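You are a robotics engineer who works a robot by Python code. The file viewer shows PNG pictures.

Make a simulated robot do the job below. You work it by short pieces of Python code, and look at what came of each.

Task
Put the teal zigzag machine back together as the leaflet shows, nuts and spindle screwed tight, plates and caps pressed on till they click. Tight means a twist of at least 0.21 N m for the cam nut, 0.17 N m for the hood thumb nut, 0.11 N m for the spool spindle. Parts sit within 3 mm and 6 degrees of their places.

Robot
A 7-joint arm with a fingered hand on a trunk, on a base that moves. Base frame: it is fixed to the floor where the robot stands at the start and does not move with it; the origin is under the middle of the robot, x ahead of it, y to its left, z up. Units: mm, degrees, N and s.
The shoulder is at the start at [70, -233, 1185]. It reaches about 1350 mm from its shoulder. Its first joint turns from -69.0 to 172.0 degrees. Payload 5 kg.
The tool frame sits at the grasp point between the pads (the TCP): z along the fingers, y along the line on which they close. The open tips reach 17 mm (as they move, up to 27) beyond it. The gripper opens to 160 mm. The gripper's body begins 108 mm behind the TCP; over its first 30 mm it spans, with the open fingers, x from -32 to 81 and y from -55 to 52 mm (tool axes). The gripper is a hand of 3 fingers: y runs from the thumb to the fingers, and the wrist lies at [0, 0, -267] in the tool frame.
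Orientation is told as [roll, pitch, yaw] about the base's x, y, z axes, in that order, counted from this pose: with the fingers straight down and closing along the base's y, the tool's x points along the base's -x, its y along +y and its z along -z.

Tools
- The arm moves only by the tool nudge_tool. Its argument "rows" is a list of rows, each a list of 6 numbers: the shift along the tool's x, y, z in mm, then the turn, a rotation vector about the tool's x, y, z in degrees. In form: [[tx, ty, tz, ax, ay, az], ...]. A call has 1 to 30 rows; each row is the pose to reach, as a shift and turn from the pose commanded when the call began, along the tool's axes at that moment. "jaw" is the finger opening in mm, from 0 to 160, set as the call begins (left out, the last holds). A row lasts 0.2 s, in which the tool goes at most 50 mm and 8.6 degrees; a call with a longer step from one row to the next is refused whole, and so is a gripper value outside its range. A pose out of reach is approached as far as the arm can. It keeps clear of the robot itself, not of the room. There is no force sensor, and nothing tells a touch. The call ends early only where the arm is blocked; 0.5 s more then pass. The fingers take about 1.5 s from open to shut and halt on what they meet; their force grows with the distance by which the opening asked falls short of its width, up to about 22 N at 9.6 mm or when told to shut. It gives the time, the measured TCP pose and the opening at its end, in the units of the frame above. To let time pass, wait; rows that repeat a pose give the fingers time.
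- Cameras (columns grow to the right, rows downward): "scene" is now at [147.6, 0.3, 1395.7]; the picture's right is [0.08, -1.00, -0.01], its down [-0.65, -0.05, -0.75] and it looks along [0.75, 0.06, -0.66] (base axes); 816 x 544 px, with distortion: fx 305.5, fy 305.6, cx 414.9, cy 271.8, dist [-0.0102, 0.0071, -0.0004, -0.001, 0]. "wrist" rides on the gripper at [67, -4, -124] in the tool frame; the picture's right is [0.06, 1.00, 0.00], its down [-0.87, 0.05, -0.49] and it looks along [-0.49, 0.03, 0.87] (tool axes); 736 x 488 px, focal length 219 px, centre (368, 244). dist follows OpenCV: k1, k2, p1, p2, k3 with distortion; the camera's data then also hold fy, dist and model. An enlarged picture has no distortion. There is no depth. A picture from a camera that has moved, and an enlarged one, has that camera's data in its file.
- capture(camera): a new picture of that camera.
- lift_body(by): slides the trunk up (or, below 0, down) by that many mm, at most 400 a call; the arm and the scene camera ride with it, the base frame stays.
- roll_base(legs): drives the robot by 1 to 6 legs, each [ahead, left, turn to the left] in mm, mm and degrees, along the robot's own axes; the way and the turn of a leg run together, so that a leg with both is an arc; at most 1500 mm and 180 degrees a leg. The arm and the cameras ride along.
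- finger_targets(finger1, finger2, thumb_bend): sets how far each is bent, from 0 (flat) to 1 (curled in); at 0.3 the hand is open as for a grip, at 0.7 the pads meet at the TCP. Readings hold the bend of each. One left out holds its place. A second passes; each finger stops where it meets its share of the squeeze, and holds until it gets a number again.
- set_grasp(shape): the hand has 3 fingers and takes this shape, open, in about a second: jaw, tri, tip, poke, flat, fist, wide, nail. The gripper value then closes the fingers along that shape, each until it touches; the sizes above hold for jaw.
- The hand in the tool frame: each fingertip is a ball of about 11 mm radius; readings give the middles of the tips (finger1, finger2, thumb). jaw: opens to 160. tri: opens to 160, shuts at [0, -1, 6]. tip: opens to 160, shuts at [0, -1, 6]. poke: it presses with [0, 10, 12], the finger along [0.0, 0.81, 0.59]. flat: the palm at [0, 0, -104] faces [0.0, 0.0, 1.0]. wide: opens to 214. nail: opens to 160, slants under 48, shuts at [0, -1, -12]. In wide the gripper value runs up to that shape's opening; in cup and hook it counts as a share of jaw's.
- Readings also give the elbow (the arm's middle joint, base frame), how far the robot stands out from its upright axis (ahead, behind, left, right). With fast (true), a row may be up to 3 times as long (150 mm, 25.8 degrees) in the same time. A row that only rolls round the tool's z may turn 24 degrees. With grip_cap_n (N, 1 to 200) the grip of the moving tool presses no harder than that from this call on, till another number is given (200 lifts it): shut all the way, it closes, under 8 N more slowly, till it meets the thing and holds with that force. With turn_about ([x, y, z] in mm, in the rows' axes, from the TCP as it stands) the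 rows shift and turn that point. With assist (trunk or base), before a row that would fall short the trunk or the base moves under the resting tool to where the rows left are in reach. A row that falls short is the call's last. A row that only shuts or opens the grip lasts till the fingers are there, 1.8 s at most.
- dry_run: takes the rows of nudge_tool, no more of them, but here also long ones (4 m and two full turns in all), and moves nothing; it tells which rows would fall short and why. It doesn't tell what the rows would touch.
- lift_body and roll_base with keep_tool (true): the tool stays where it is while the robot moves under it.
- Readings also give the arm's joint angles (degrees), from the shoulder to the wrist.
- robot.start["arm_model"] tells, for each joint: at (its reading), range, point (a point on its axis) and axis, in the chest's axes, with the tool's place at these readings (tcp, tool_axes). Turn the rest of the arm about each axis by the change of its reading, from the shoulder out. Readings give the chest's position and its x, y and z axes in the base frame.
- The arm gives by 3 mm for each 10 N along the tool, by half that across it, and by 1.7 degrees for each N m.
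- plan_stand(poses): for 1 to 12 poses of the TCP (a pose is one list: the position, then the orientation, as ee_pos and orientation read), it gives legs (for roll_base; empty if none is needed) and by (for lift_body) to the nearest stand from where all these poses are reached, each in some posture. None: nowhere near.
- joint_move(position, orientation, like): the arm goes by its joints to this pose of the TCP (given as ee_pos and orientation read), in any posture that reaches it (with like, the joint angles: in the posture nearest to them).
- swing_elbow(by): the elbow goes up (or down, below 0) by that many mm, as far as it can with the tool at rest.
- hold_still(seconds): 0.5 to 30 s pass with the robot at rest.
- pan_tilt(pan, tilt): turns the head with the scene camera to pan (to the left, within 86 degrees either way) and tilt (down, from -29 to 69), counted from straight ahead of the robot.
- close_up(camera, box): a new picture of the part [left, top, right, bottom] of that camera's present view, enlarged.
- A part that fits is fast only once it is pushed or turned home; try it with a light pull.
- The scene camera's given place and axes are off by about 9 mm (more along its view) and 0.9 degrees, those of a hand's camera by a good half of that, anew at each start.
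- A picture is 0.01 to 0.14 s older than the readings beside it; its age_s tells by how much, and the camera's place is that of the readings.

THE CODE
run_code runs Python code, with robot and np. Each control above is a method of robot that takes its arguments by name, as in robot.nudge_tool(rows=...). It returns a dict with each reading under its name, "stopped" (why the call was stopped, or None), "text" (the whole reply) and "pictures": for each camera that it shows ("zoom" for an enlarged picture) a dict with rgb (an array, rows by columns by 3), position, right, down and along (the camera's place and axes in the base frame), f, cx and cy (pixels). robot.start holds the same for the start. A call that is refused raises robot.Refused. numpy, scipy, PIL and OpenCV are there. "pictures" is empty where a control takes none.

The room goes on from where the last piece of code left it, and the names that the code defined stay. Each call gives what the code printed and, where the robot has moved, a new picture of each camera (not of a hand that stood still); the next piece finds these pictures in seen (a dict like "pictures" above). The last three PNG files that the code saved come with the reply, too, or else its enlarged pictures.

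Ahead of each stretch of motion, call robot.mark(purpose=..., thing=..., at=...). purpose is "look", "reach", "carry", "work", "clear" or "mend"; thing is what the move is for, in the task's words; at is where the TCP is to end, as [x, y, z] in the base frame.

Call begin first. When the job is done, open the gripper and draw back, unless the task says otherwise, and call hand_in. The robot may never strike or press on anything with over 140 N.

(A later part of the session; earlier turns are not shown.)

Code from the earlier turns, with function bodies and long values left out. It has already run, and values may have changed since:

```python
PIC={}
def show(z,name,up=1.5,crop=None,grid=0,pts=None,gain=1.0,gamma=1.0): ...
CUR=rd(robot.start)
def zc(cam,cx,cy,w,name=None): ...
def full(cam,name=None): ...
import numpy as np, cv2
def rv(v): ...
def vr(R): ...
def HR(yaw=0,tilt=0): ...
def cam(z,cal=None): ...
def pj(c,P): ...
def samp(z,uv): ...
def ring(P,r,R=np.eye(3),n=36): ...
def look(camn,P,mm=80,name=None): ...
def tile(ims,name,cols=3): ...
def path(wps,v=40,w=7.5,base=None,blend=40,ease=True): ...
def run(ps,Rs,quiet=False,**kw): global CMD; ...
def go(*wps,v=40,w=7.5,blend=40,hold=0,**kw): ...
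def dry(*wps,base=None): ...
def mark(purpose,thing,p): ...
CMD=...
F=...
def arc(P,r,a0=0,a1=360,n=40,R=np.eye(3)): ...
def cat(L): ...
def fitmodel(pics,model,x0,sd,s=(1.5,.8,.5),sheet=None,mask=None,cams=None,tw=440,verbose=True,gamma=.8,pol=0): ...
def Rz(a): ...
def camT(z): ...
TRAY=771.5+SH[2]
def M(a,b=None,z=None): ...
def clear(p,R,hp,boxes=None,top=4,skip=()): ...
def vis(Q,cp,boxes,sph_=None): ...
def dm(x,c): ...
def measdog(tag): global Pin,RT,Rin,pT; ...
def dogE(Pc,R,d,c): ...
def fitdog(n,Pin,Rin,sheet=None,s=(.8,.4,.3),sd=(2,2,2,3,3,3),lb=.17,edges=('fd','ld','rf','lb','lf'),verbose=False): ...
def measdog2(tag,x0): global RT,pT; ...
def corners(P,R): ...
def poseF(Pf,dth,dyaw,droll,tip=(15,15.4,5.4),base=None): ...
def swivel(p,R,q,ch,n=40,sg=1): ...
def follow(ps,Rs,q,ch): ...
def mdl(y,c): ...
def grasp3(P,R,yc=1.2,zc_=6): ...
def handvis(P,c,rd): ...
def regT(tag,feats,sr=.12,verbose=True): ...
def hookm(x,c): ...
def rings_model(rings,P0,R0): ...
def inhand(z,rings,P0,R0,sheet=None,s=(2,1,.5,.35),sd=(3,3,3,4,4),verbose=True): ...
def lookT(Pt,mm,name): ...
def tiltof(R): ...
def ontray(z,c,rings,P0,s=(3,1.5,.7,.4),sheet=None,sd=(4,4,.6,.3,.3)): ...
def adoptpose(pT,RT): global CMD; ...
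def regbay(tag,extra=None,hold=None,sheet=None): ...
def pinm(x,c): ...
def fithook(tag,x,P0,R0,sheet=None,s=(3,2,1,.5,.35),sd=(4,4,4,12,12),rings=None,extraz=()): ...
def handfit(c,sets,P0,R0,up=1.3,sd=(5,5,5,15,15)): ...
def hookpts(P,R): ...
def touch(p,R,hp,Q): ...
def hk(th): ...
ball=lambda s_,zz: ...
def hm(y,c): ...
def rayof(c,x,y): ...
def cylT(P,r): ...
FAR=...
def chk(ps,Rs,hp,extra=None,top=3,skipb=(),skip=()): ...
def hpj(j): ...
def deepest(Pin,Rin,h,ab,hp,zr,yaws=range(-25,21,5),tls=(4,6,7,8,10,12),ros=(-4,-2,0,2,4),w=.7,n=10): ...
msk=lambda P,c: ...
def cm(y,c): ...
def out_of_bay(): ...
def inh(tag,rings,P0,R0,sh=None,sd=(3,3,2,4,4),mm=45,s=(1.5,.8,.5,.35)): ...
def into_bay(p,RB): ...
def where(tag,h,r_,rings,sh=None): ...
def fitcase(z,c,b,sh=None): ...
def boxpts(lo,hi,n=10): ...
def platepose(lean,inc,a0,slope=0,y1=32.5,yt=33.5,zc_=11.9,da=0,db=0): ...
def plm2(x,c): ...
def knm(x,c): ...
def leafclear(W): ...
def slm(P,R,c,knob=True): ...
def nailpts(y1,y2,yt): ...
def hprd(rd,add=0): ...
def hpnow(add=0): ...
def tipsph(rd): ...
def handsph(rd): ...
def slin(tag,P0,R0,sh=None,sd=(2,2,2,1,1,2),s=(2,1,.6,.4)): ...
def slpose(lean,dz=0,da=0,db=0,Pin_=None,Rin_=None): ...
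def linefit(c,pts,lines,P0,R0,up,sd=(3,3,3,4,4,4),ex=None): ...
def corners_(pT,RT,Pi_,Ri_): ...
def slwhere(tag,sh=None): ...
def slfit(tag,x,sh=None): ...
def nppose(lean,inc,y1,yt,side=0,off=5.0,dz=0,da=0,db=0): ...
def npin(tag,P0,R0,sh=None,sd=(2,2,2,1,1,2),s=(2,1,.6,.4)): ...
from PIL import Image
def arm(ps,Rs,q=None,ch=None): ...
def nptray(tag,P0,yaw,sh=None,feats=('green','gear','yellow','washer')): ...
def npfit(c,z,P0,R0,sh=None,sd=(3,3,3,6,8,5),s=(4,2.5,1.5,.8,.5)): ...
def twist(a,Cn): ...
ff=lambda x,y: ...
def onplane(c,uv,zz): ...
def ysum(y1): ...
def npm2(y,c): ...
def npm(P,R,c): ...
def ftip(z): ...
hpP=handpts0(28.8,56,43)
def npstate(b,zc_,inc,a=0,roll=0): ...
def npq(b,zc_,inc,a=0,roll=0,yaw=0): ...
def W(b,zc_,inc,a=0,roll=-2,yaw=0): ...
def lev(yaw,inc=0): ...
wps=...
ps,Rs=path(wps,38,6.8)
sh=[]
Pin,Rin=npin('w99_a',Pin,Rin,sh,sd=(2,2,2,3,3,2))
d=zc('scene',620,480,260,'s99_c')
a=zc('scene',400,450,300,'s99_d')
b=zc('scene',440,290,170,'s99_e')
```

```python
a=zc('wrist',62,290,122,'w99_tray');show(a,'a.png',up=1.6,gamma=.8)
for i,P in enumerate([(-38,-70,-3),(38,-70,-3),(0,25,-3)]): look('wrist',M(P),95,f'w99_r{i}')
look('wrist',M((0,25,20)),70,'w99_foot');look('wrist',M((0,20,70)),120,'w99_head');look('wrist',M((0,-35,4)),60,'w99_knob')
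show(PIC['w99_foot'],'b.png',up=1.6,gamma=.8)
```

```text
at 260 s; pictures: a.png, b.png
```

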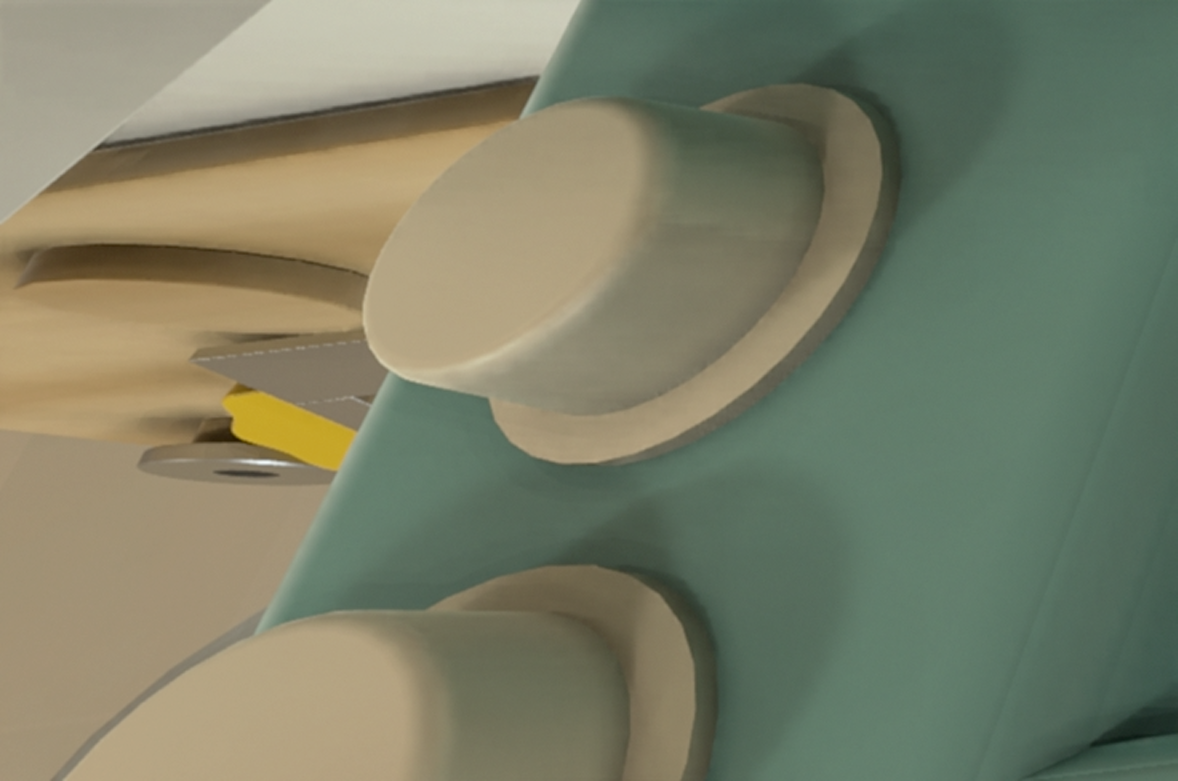

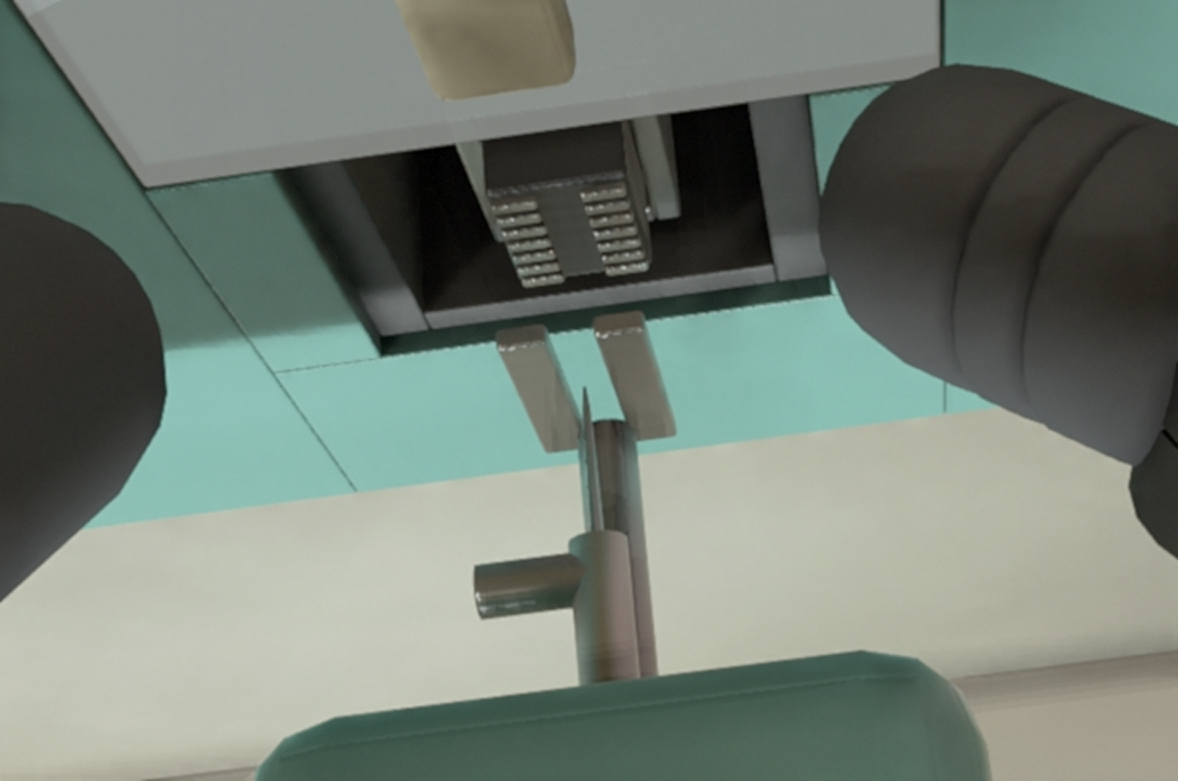

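```python
ca=cam(PIC['w99_tray']);print(onplane(ca,(192/1.6,358/1.6),774),onplane(ca,(352/1.6,398/1.6),778),onplane(ca,(245/1.6,473/1.6),779.6))
ph=np.array([600,665,880.]);Rh=HR(70,0)
wps=[(CMD[0]+[0,-15,40],CMD[1]),(M((5,-90,175)),HR(-3,22)),(M((90,-50,245)),HR(10,10)),(np.array([290,610,1065.]),HR(35,3)),(np.array([500,665,1000.]),HR(60,0)),(ph,Rh)]
ps,Rs=path(wps,45,7.5);print(len(ps),chk(ps,Rs,hpP,top=4));dry(*wps)
mark('mend','needle plate',ph);run(ps,Rs,jaw=47)
z=full('wrist','w100');show(z,'a.png',up=2,gamma=.9)
```

```text
[662.45 638.81 774.  ] [660.29 661.3  778.  ] [739.11 694.36 779.6 ]
23 [(26.9, 'f1tip', 'postR', 10), (31.2, 'f2tip', 'head', 1), (37.7, 'thtip', 'arm', 1), (45.7, 'f2tip', 'postL', 8)]
every row is in reach
fingertips at the last pose, as now bent (base frame): [[861.0, -182.0, 874.0], [822.0, -159.0, 874.0], [923.0, -154.0, 875.0]]
t 265.7 stop None T [599.  664.1 880.4] ori [-0.2, -0.3, 101.6] w 48.5 tips [[14.9, 34.0, -12.1], [-15.3, 33.7, -12.6], [-0.5, -36.0, -13.1]] q [111.6, 60.5, -129.4, 90.2, -69.3, 10.0, -32.2] elb [ 774.16  294.99 1385.1 ]
  err [-1.  -0.9  0.4] [ 0.29  0.21 -0.  ]
at 266 s; pictures: scene, wrist, a.png
```

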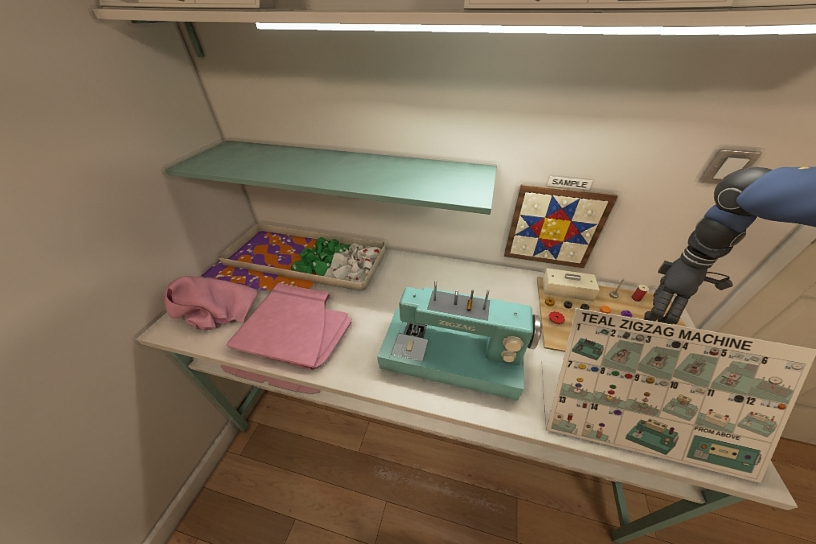

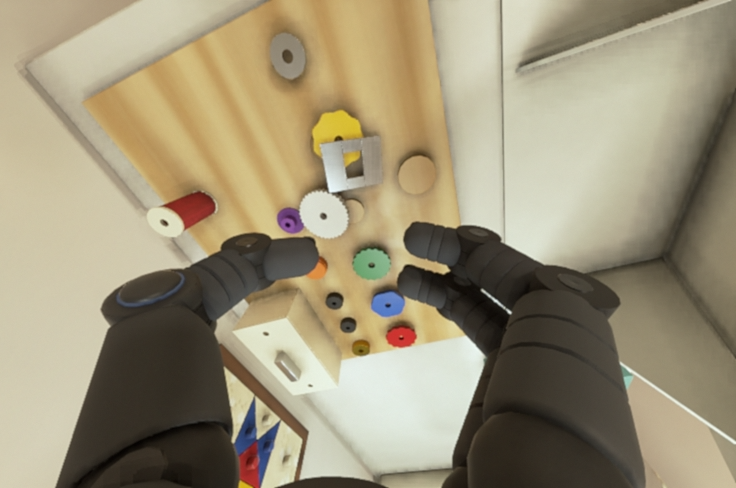

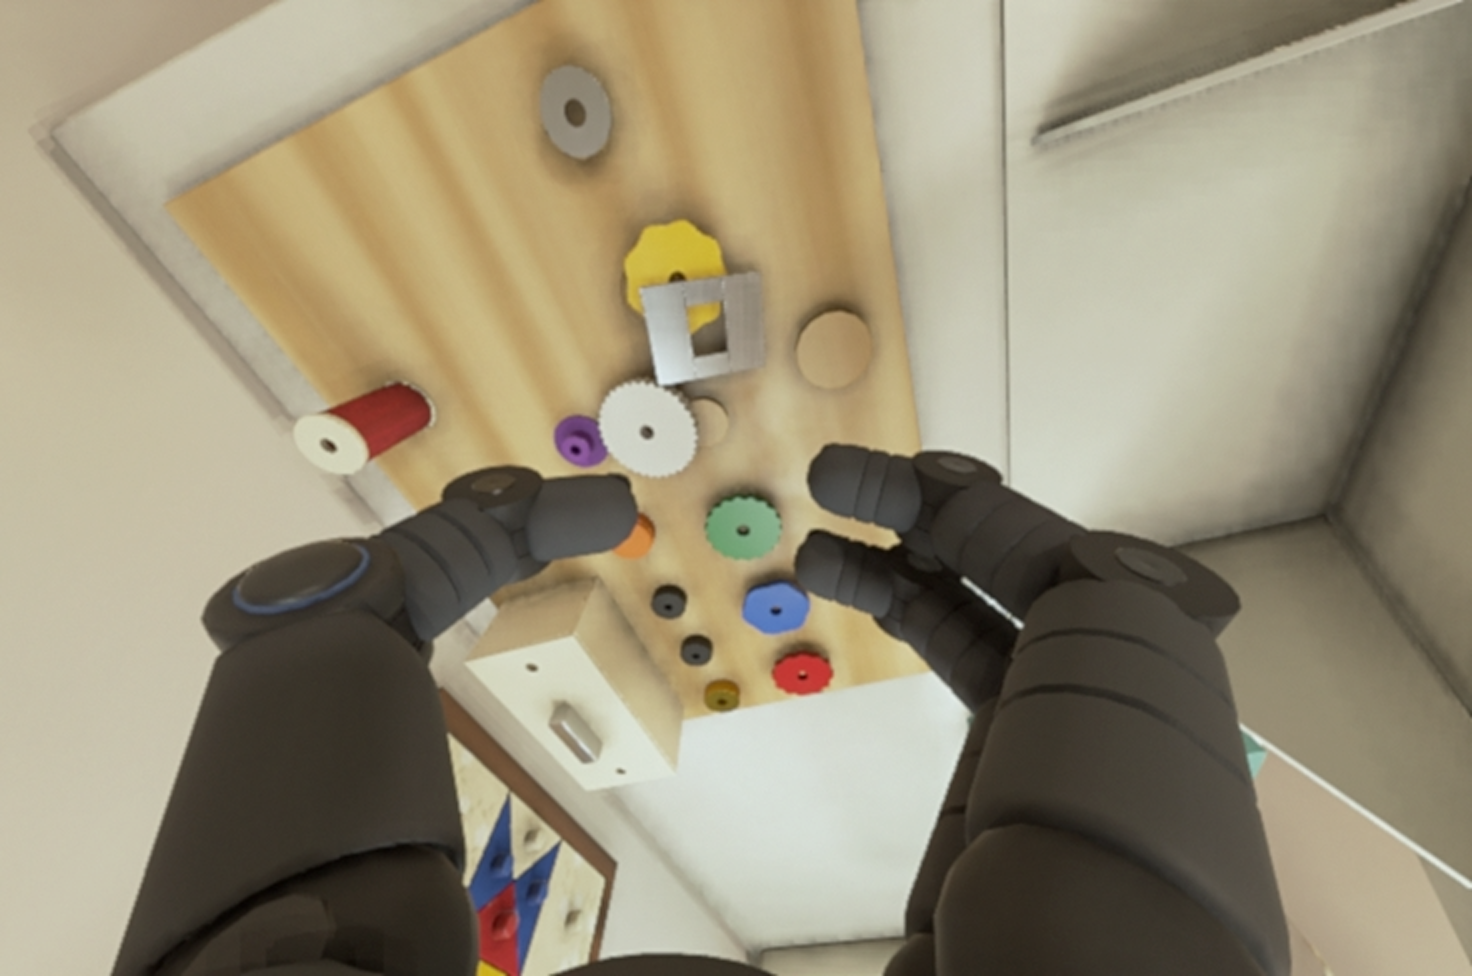

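```python
fx=regT('w100',('red','blue','green','purple','washer','nut2','nut1','nutC','spool','hoodL','hoodR'))
z=look('wrist',[640,675,780],135,'w100_np');c=fx(z);show(z,'a.png',up=2,gamma=.9)
```

```text
regT [ 1.72 -1.22  0.26 -0.02 -0.19  0.03] [('red', 0.2), ('blue', 0.2), ('green', 0.4), ('purple', 3.8), ('washer', 0.5), ('nut2', 0.2), ('nut1', 0.2), ('nutC', 0.3), ('spool', 1.2), ('hoodL', 0.7), ('hoodR', 0.2)]
at 266 s; pictures: a.png
```

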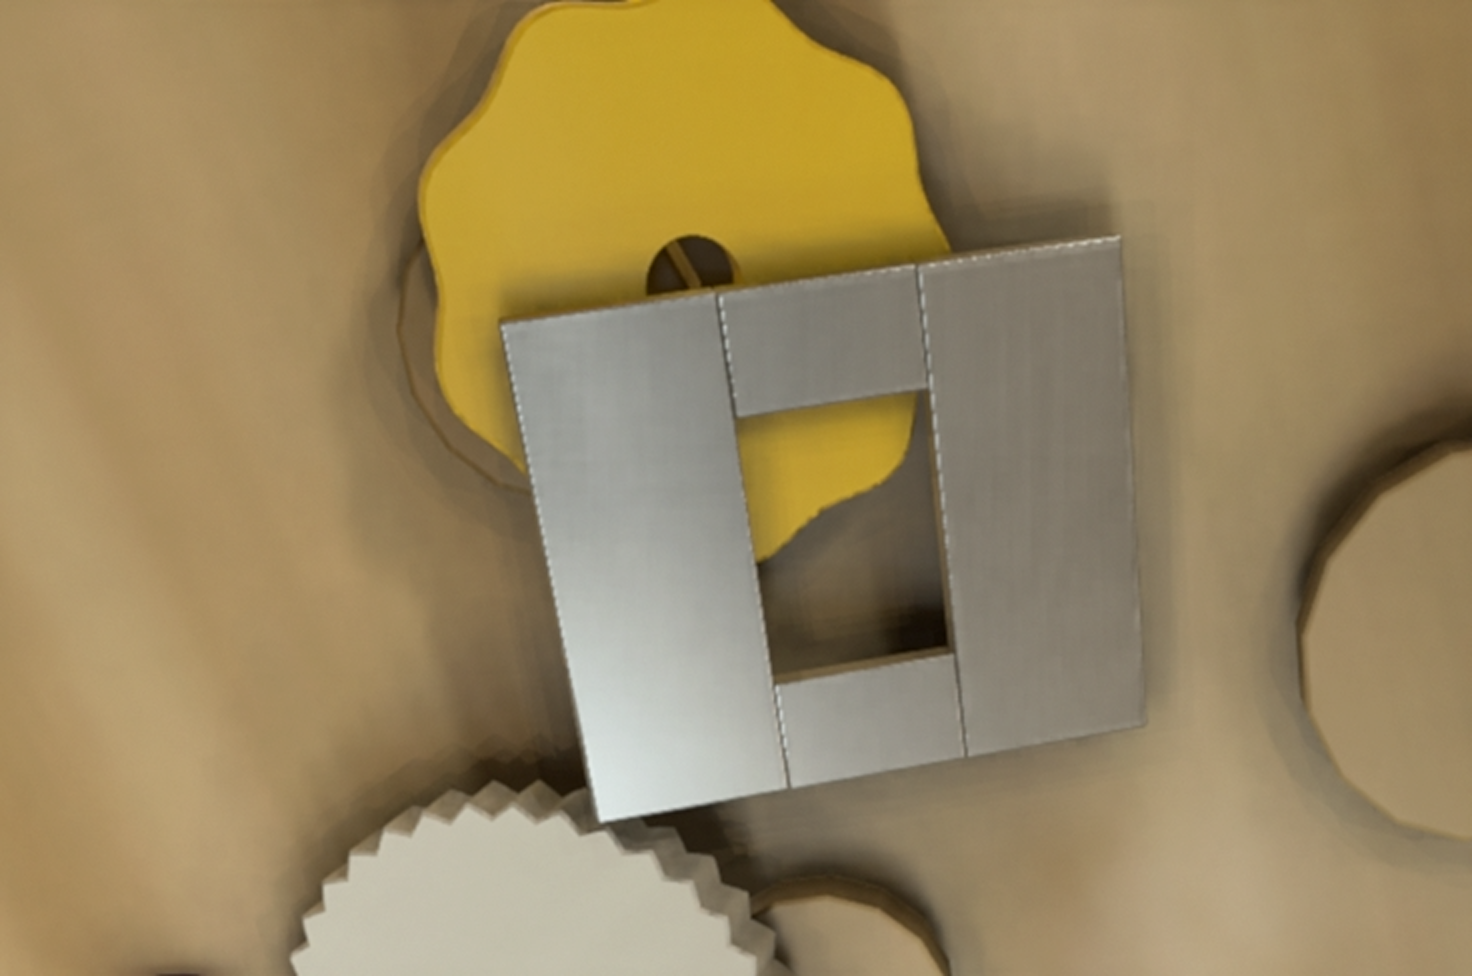

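```python
W_,H_=28,22.5
pts=[((-W_,H_,0),(501,322)),((-W_,-H_,0),(601,822)),((W_,H_,0),(1119,237)),((W_,-H_,0),(1145,724)),((-9,-12,0),(777,686)),((9,-12,0),(954,654)),((-9,12,0),(737,416)),((9,12,0),(929,388))]
P1,R1=linefit(c,pts,[],np.array([635,667,782.]),Rz(-103)@rv([0,18,0]),2,sd=(10,10,5,15,15,15))
sh=[];P_,R_,pT,RT=npfit(c,z,P1,R1,sh,s=(.8,.5,.4))
print('normal',R_[:,2],'corners',[(P_+R_@[a*W_,b*H_,-3]-[0,0,TRAY]).round(1) for a in(-1,1) for b in(-1,1)],'yaw',np.degrees(np.arctan2(R_[1,0],R_[0,0])))
print('yellow hole',onplane(c,(692/2,281/2),780))
zg=look('wrist',[595,725,783],120,'w100_gear');cg=fx(zg);show(zg,'b.png',up=2,gamma=.9,pts=[pj(cg,ring(F['purple'][0],4,n=12))])
tile(sh,'a.png')
```

```text
px [2, 0, -1, 1, 0, -1, 0, 1, -2, -3, 1, -2, 0, 2, 0, 2]
fit [-0.27  0.14  0.    2.11 -1.12  0.43] inl ['95/110']
plate [634.64 665.4  778.2 ] [  17.66    5.81 -100.1 ] tips [array([ 11.7, -11.8, 122.5]), array([  6.3, -41.3, 124.8]), array([-57.7, -16.4, 105.5])] tipz [np.float64(123.0), np.float64(123.5), np.float64(124.3)]
normal [-0.15 -0.24  0.96] corners [array([617.9, 697.2,  11.8]), array([661.7, 688.2,  16.4]), array([608.4, 644. ,  -2.9]), array([652.3, 635. ,   1.7])] yaw -100.05336324158532
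yellow hole [659.81 671.54 780.  ]
at 266 s; pictures: b.png, a.png
```

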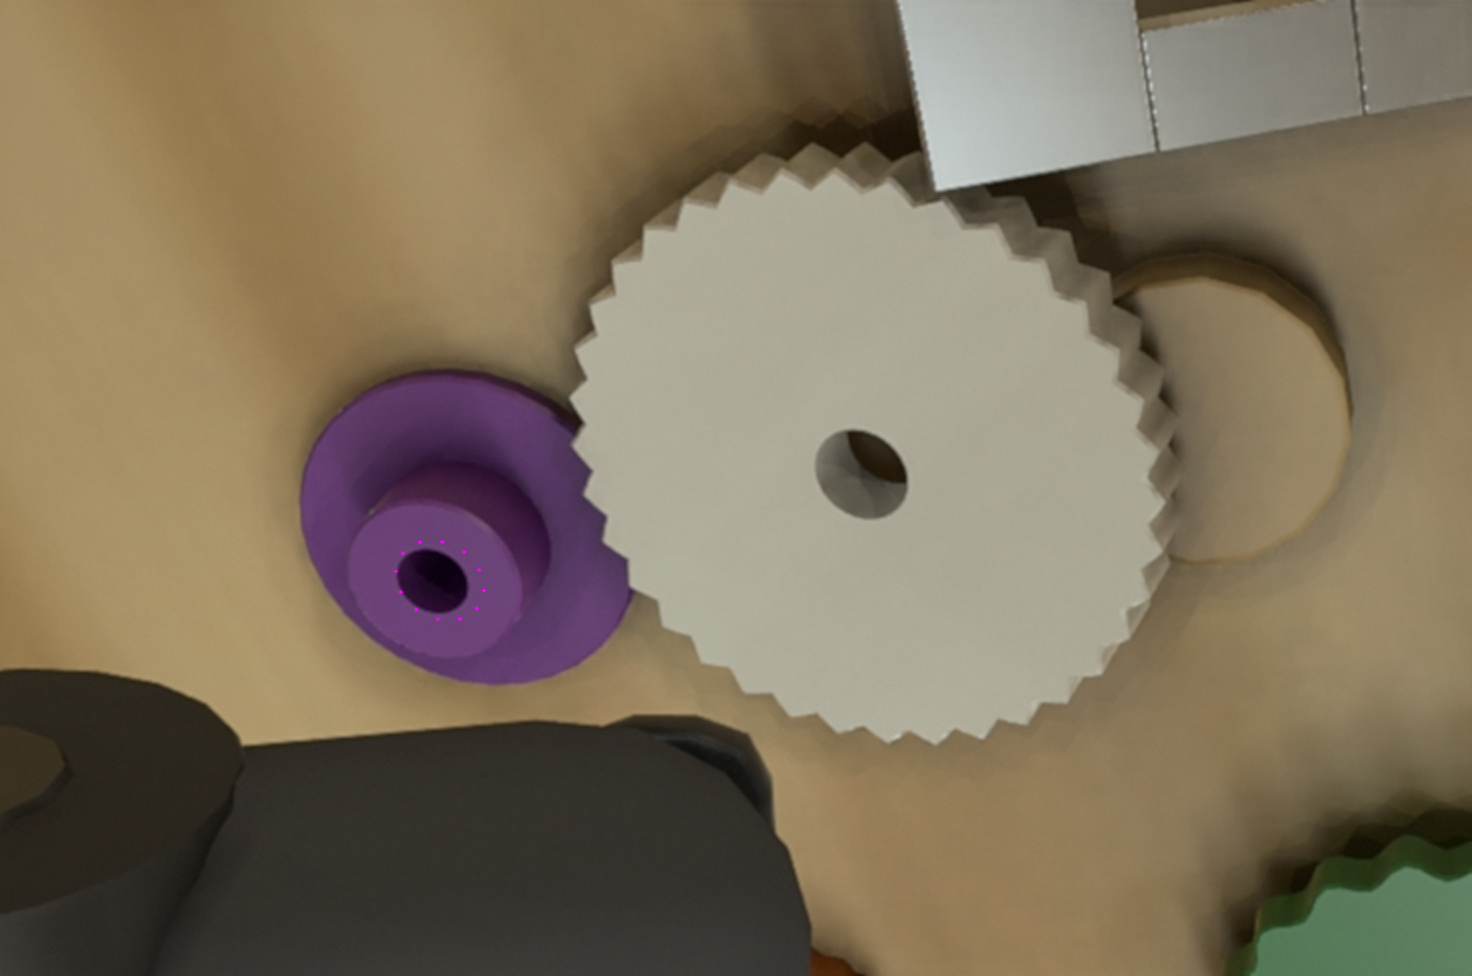

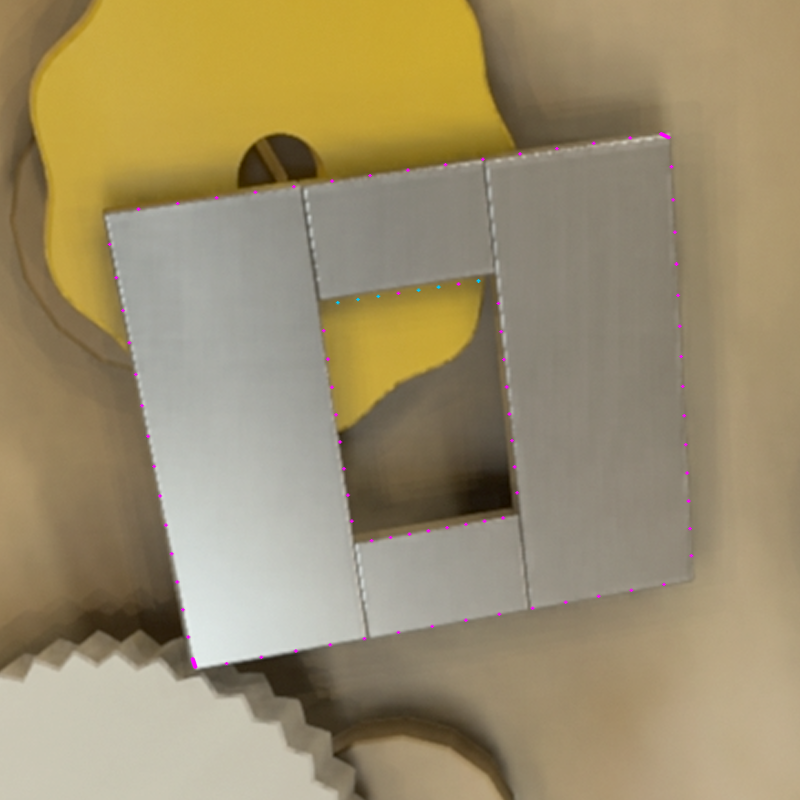

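```python
F.pop('purple_old',None);GONE={'bobbin','gear','yellow','purple'}
adoptpose(pT,RT);Pp,Rp=P_+R_[:,2]*1.0,R_.copy()
tn=np.array([[15,34,-12.1],[-15,34,-12.1],[0,-35.6,-13.4]])
def nailgrip(Pp,Rp,offF=7.7,offT=8.2,dx=0):
    "tool y along the plate's +y"
    R0_=Rp@np.array([[-1,0,0],[0,1,0],[0,0,-1.]]);d=(offT-offF-1.3)/69.6
    R=R0_@rv([np.degrees(d),0,0]);m=(tn[0]+tn[1])/4+tn[2]/2+[0,.3,0]
    p=Pp+Rp@[dx,0,(offF+offT)/2]-R@m
    return p,R
pn,Rn_=nailgrip(Pp,Rp,dx=1);print([(Rp.T@(pn+Rn_@t-Pp)).round(1) for t in tn],[(pn+Rn_@t-[0,0,TRAY]).round(1) for t in tn])
ex={'gear':cylT(np.array([594,713,785.]),28),'riser':cylT(np.array([589,684,775.]),15),'washer':cylT(F['washer'][0],14),'spool':cylT(F['spool'][0],14)}
wps=[(pn+Rp[:,2]*60,Rz(-25)@Rn_),(pn+Rp[:,2]*22,Rn_)]
ps,Rs=path(wps,30,7.5);o=arm(ps+[pn],Rs+[Rn_]);print([(round(leafclear(x[3])),round(x[2])) for x in o],o[-1][0].round())
print(chk(ps+[pn],Rs+[Rn_],nailpts(34,34,35.6),extra=ex,top=5))
```

```text
[array([-14. ,  34.5,   7.7]), array([16. , 34.5,  7.7]), array([  1. , -35.1,   8.2])] [array([669.3, 669.7,  25.2]), array([664.3, 641.2,  17.3]), array([598.9, 669.3,  14.6])]
[(201, 15), (198, 15), (194, 14), (190, 13), (185, 12), (178, 10), (171, 9), (163, 8), (155, 7), (146, 5), (135, 4), (124, 3), (114, 2), (106, 2), (103, 1), (94, 1)] [ 111.   59. -146.   96.  -49.   -9. -125.]
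[(-2.8, 'thtip', 'riser', 16), (6.2, 'f2tip', 'tray', 16), (11.4, 'thm', 'gear', 16), (71.4, 'f2m', 'gusR', 9), (99.0, 'f1m', 'leaf2', 1)]
at 266 s; pictures: none, as the robot has not moved
```

```python
sh=[];y=fitmodel([zg],lambda y,c:[arc(y[:3],y[3],190,370,24)],[589,684,774.5,15],[3,3,.3,2],s=(3,2,1,.6),cams=[cg],sheet=sh,tw=500);tile(sh,'a.png')
ex['riser']=cylT(y[:3],y[3])
for dx in(1,4,7):
    pn,Rn_=nailgrip(Pp,Rp,dx=dx);print(dx,[(pn+Rn_@t-[0,0,TRAY]).round(1) for t in tn],clear(pn,Rn_,nailpts(34,34,35.6),{**ex,'tray':FAR['tray']}))
```

```text
fit [588.88 683.58 774.5   13.41] inl ['22/24']
1 [array([669.3, 669.7,  25.2]), array([664.3, 641.2,  17.3]), array([598.9, 669.3,  14.6])] [(-1.9, 'thtip', 'riser'), (-1.7, 'thd', 'riser'), (1.6, 'thm', 'riser'), (6.2, 'f2tip', 'tray')]
4 [array([668.8, 666.9,  24.4]), array([663.8, 638.3,  16.5]), array([598.4, 666.5,  13.8])] [(-1.8, 'thd', 'riser'), (-1.5, 'thtip', 'riser'), (1.8, 'thm', 'riser'), (5.5, 'f2tip', 'tray')]
7 [array([668.3, 664. ,  23.6]), array([663.2, 635.5,  15.7]), array([597.9, 663.6,  13. ])] [(-1.3, 'thd', 'riser'), (-0.5, 'thtip', 'riser'), (2.5, 'thm', 'riser'), (4.7, 'f2tip', 'tray')]
at 266 s; pictures: a.png
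```

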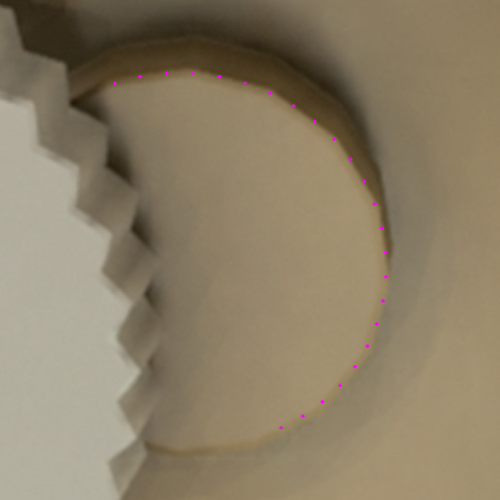

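```python
pn,Rn_=nailgrip(Pp,Rp,offT=9.5,dx=4)
mark('reach','needle plate',pn)
go((pn+Rp[:,2]*60,Rz(-28)@Rn_),(pn+Rp[:,2]*20,Rn_),v=30,w=7.5)
FE=('red','blue','green','washer','nut2','nut1','nutC','spool','hoodL','hoodR')
fx=regT('w101',FE);z=look('wrist',Pp,125,'w101_np');c=fx(z)
sh=[];P_,R_,pT,RT=npfit(c,z,Pp,Rp,sh,sd=(3,3,3,3,3,3),s=(3,2,1,.6,.4));tile(sh,'a.png');print(pT-CMD[0],vr(RT@CMD[1].T))
print('normal',R_[:,2],'corners',[(P_+R_@[a*W_,b*H_,-3]-[0,0,TRAY]).round(1) for a in(-1,1) for b in(-1,1)])
```

```text
t 269.1 stop None T [629.86 655.68 793.9 ] ori [6.1, 14.7, -158.3] w 48.5 tips [[14.9, 34.0, -12.1], [-15.3, 33.7, -12.6], [-0.5, -36.0, -13.1]] q [100.8, 66.9, -122.9, 98.3, -61.8, -14.7, -129.7] elb [ 810.31  257.96 1316.8 ]
  err [-1.98 -1.84  0.54] [-0.52 -0.34  0.04]
regT [ 1.33  1.8   1.07  0.14 -0.17  0.04] [('blue', 1.4), ('green', 1.1), ('washer', 0.3), ('nut2', 0.6)]
fit [ 0.92 -0.07  0.27 -1.46 -0.24 -0.22] inl ['106/116']
plate [635.41 665.09 779.43] [  16.39    6.95 -100.2 ] tips [array([-10.4,  32.6,  29.4]), array([19.6, 32.5, 29.8]), array([  5. , -37.3,  28.6])] tipz [np.float64(44.3), np.float64(37.0), np.float64(34.2)]
[-0.27 -0.67  0.54] [-0.15 -0.38  0.04]
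normal [-0.12 -0.24  0.96] corners [array([618.6, 696.9,  13.5]), array([662.6, 688. ,  16.9]), array([609. , 643.7,  -1. ]), array([652.9, 634.7,   2.5])]
at 269 s; pictures: scene, wrist, a.png
```

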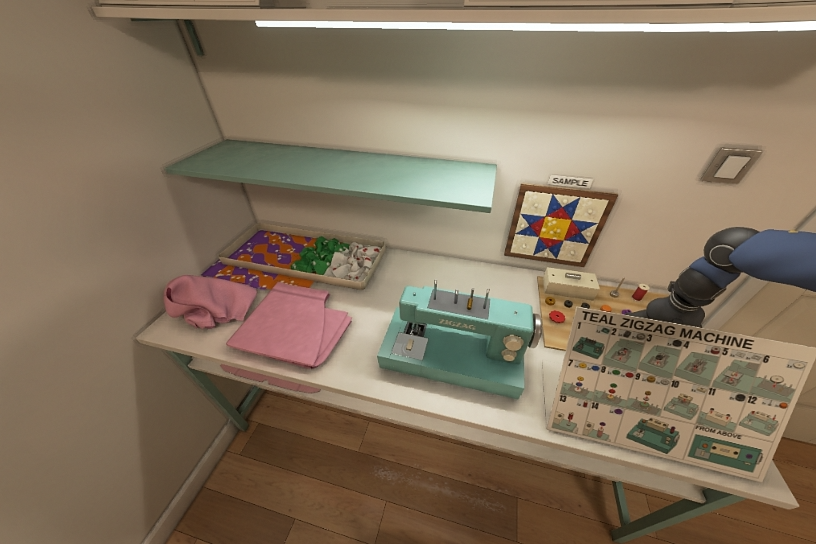

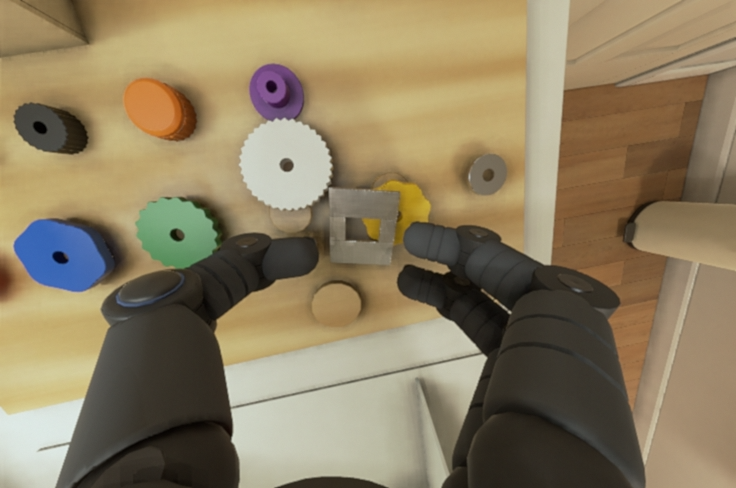

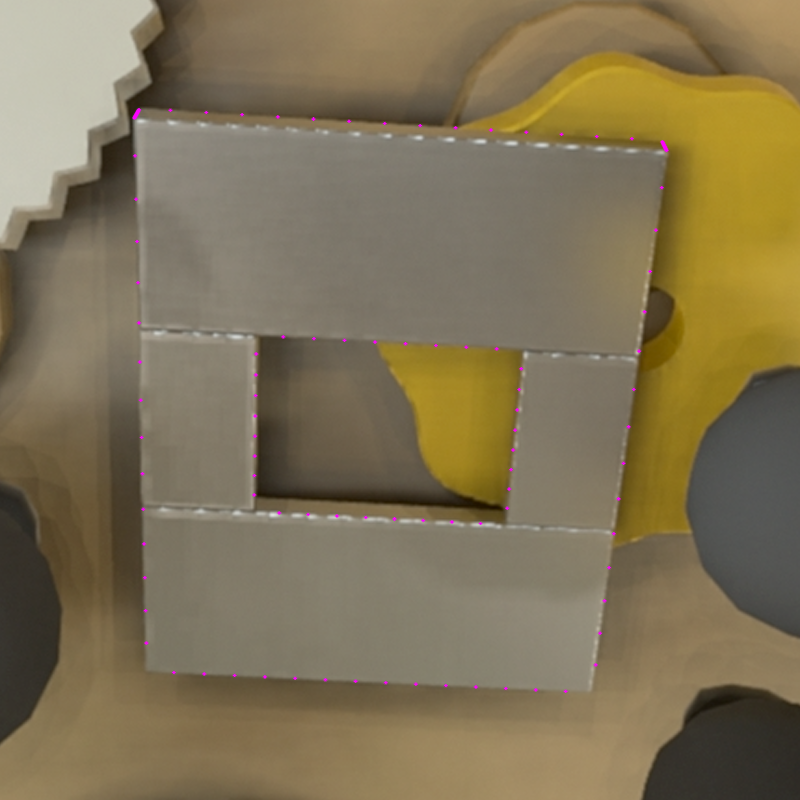

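```python
adoptpose(pT,RT);Pp,Rp=P_.copy(),R_.copy()
pn,Rn_=nailgrip(Pp,Rp,offF=8.2,offT=9.6,dx=4)
go((pn+Rp[:,2]*6,Rn_),(pn,Rn_),v=8,blend=2,grip_cap_n=5)
fx=regT('w102',FE);z=look('wrist',Pp,125,'w102_np');c=fx(z)
sh=[];P_,R_,pT,RT=npfit(c,z,Pp,Rp,sh,sd=(3,3,3,3,3,3),s=(3,2,1,.6,.4));tile(sh,'a.png');print(pT-CMD[0],vr(RT@CMD[1].T))
```

```text
t 270.2 stop None T [634.65 661.19 774.8 ] ori [4.0, 14.5, -159.0] w 48.5 tips [[14.9, 34.0, -12.1], [-15.3, 33.7, -12.6], [-0.5, -36.0, -13.1]] q [98.8, 67.2, -122.6, 96.4, -58.7, -13.2, -131.5] elb [ 814.42  257.19 1309.2 ]
  err [-1.01 -0.93  0.08] [-0.34  0.53 -0.18]
regT [ 1.33  1.5   0.23  0.03 -0.14  0.06] [('blue', 0.6), ('green', 0.9), ('washer', 0.3)]
fit [ 0.03 -0.73 -0.12 -1.46  0.8   0.36] inl ['104/114']
plate [635.44 664.36 779.31] [ 16.03   8.74 -99.59] tips [array([-11.3,  34.6,   9.2]), array([18.7, 34. , 10.3]), array([  3.1, -35.5,   9.2])] tipz [np.float64(24.5), np.float64(17.4), np.float64(16.8)]
[ 0.21 -0.52  0.5 ] [-0.23  0.39 -0.09]
at 270 s; pictures: scene, wrist, a.png
```

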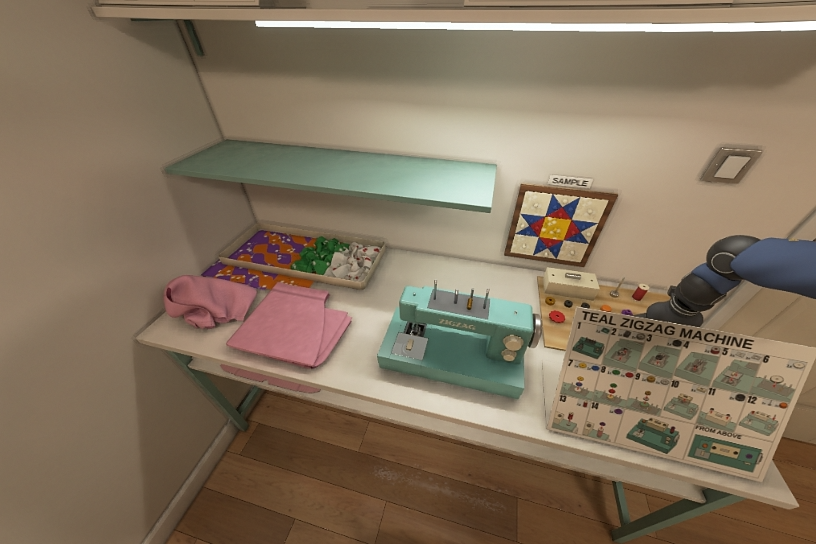

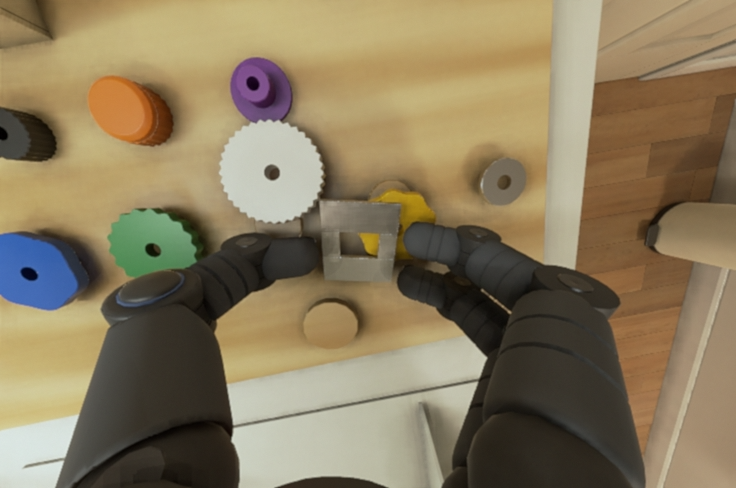

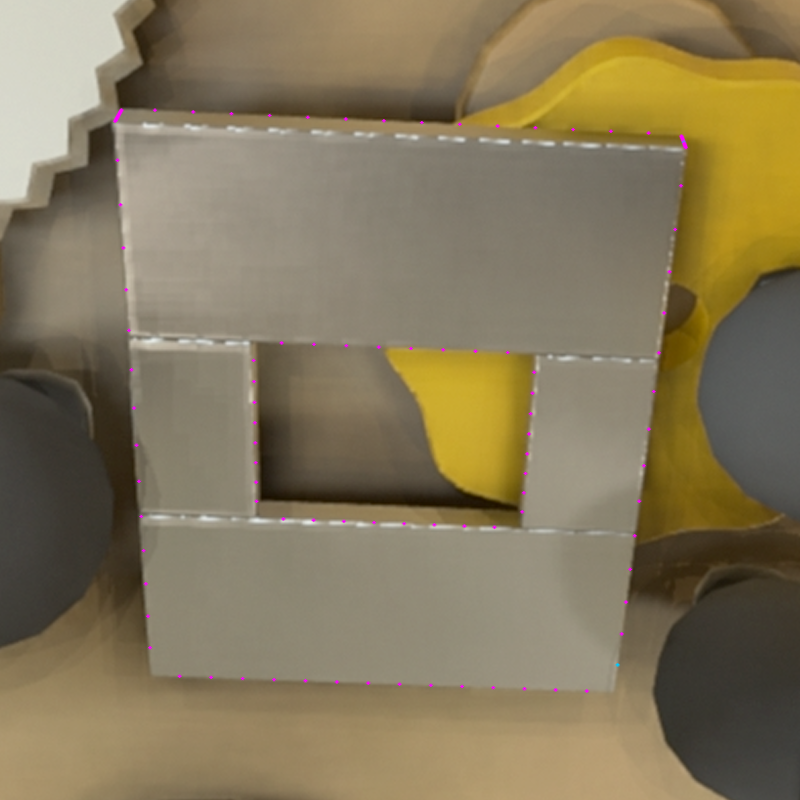

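```python
p=CMD[0]-R_[:,2]*1.5;R=CMD[1]@rv([0,1,0]) if (R_.T@CMD[1]@rv([0,1,0])@tn[1])[2]<(R_.T@CMD[1]@tn[1])[2] else CMD[1]@rv([0,-1,0])
run([p]*2,[R]*2)
run([p]*4,[R]*4,jaw=0)
Pin,Rin=RT.T@(P_-pT)+[0,0,-1.5],RT.T@R_;Rnp0=Rin.copy()
sh=[];Pin,Rin=npin('w103_a',Pin,Rin,sh,sd=(2,3,2,4,4,3),s=(3,2,1,.6,.4));print(CUR['fingertips']);tile(sh,'a.png')
```

```text
t 271.1 stop None T [635.79 661.89 775.4 ] ori [4.0, 15.7, -158.8] w 48.5 tips [[14.9, 34.0, -12.1], [-15.3, 33.7, -12.6], [-0.3, -35.7, -13.2]] q [98.6, 67.7, -122.6, 97.0, -57.8, -14.4, -131.6] elb [ 815.19  254.25 1304.1 ]
  err [-0.02 -0.61  2.12] [-0.14  0.51 -0.05]
t 272.3 stop None T [635.87 662.2  775.7 ] ori [4.1, 15.8, -158.9] w 37.3 tips [[15.1, 29.4, -12.8], [-14.7, 29.0, -12.0], [-0.4, -31.1, -12.8]] q [98.7, 67.6, -122.6, 97.0, -57.8, -14.5, -131.4] elb [ 815.19  254.25 1304.1 ]
  err [ 0.05 -0.3   2.42] [-0.06  0.39 -0.17]
w103_a in hand [ 2.26  0.23 -2.37] [ 0.73 -6.97  2.86] f1 [-9.84 29.79 11.72] thumb [  1.42 -31.5   10.09]
[[15.1, 29.4, -12.8], [-14.7, 29.0, -12.0], [-0.4, -31.1, -12.8]]
at 272 s; pictures: scene, wrist, a.png
```

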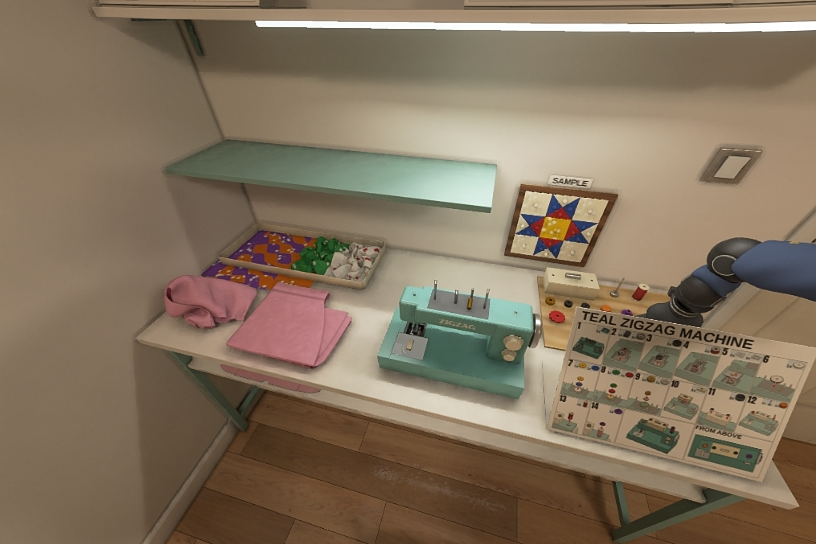

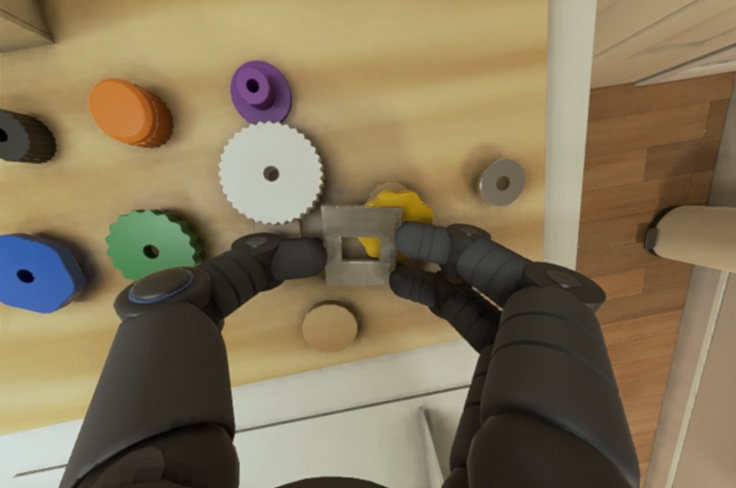

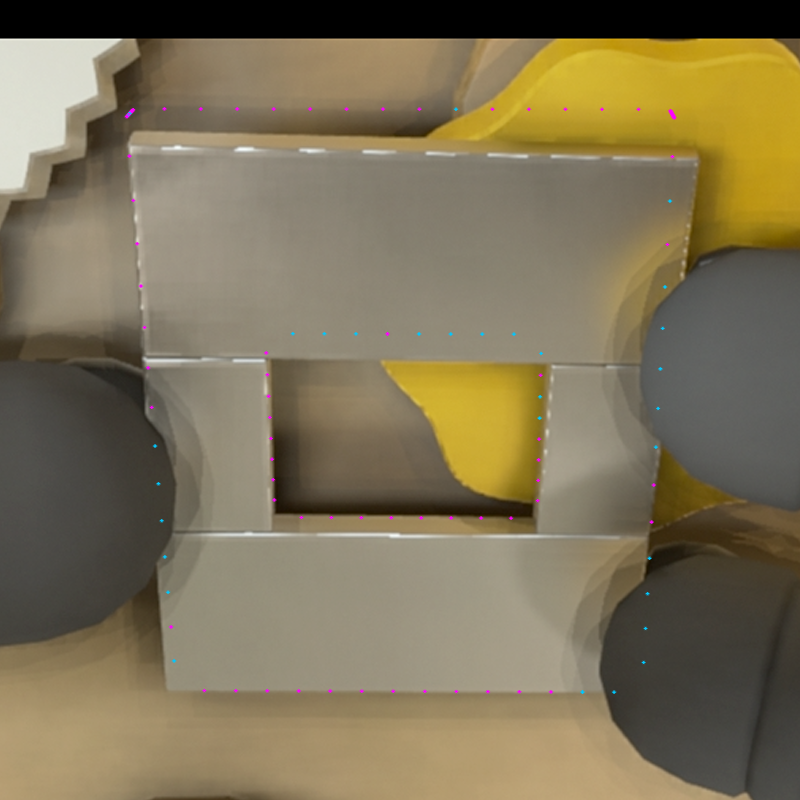

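```python
def npscore(z,c,P,R,S):
    Q,Tn=cat(npm(P,R,dict(position=c['position'])));ok=vis(Q,c['position'],{},S);Q,Tn=Q[ok],Tn[ok];uv=pj(c,Q);t2=pj(c,Q+Tn*.1)-uv;t2/=np.linalg.norm(t2,axis=1,keepdims=True);nn=np.c_[t2[:,1],-t2[:,0]]
    a=samp(z,uv+1.5*nn);b=samp(z,uv-1.5*nn);return np.nanmean(np.sqrt(np.linalg.norm(a-b,axis=1)))
def npin2(tag,P0,R0,sh=None,n=14,sd=(3,3,2.5,4,4,3),new=True):
    z=lookT(P0,100,tag) if new else PIC[tag];S=tipsph(z['rd']);rs=np.random.RandomState(1);best=None
    for i in range(n):
        c=camT(z);y0=rs.randn(6)*np.array([1.5,1.5,1.2,1.5,1.5,1])*(i>0)
        mod=lambda y,c:npm(P0+R0@y[:3],R0@rv(y[3:]),c);mk=lambda P,c:vis(P,c['position'],{},S)
        y=fitmodel([z],mod,y0,sd,s=(2.5,1.5,.8,.4),cams=[c],mask=mk,verbose=False);sc=npscore(z,c,P0+R0@y[:3],R0@rv(y[3:]),S)
        if best is None or sc>best[0]: best=(sc,y)
    c=camT(z);y=fitmodel([z],mod,best[1],sd,s=(.5,.35),cams=[c],mask=mk,sheet=sh,tw=800,verbose=False)
    P,R=P0+R0@y[:3],R0@rv(y[3:]);tp=np.array(z['rd']['fingertips']);tp[:,0]=15,-15,0
    print(tag,'in hand',P,vr(Rnp0.T@R),'tips',[(R.T@(t-P)).round(1) for t in tp],round(best[0],2));return P,R
sh=[];Pin,Rin=npin2('w103_a',RT.T@(P_-pT)+[-1,0,0],RT.T@R_,sh,new=False)
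mark('carry','needle plate',F['green'][0])
go((CMD[0]+R_[:,2]*6+[0,0,10],CMD[1]),v=7)
Pin,Rin=npin2('w104_a',Pin,Rin,sh);tile(sh,'a.png')
```

```text
w103_a in hand [ 1.47  0.61 -4.88] [-2.3   0.4   0.32] tips [array([-13.3,  28.5,   9.3]), array([16.7, 27.7,  9.2]), array([  0.8, -32.1,   6.1])] 7.85
t 273.4 stop None T [634.76 661.36 789.2 ] ori [4.0, 15.7, -158.9] w 36.9 tips [[15.1, 29.4, -12.8], [-14.7, 29.0, -12.0], [0.0, -29.8, -13.0]] q [99.8, 68.2, -122.0, 97.8, -59.5, -14.2, -131.3] elb [ 814.32  249.39 1312.8 ]
  err [-0.45  0.4   0.15] [-0.14  0.51 -0.15]
w104_a in hand [ 1.62  0.37 -3.95] [-1.05 -0.62  0.03] tips [array([-13.2,  28.8,   9.8]), array([16.8, 28.1,  9.2]), array([  1.3, -30.5,   7.9])] 8.38
at 273 s; pictures: scene, wrist, a.png
```

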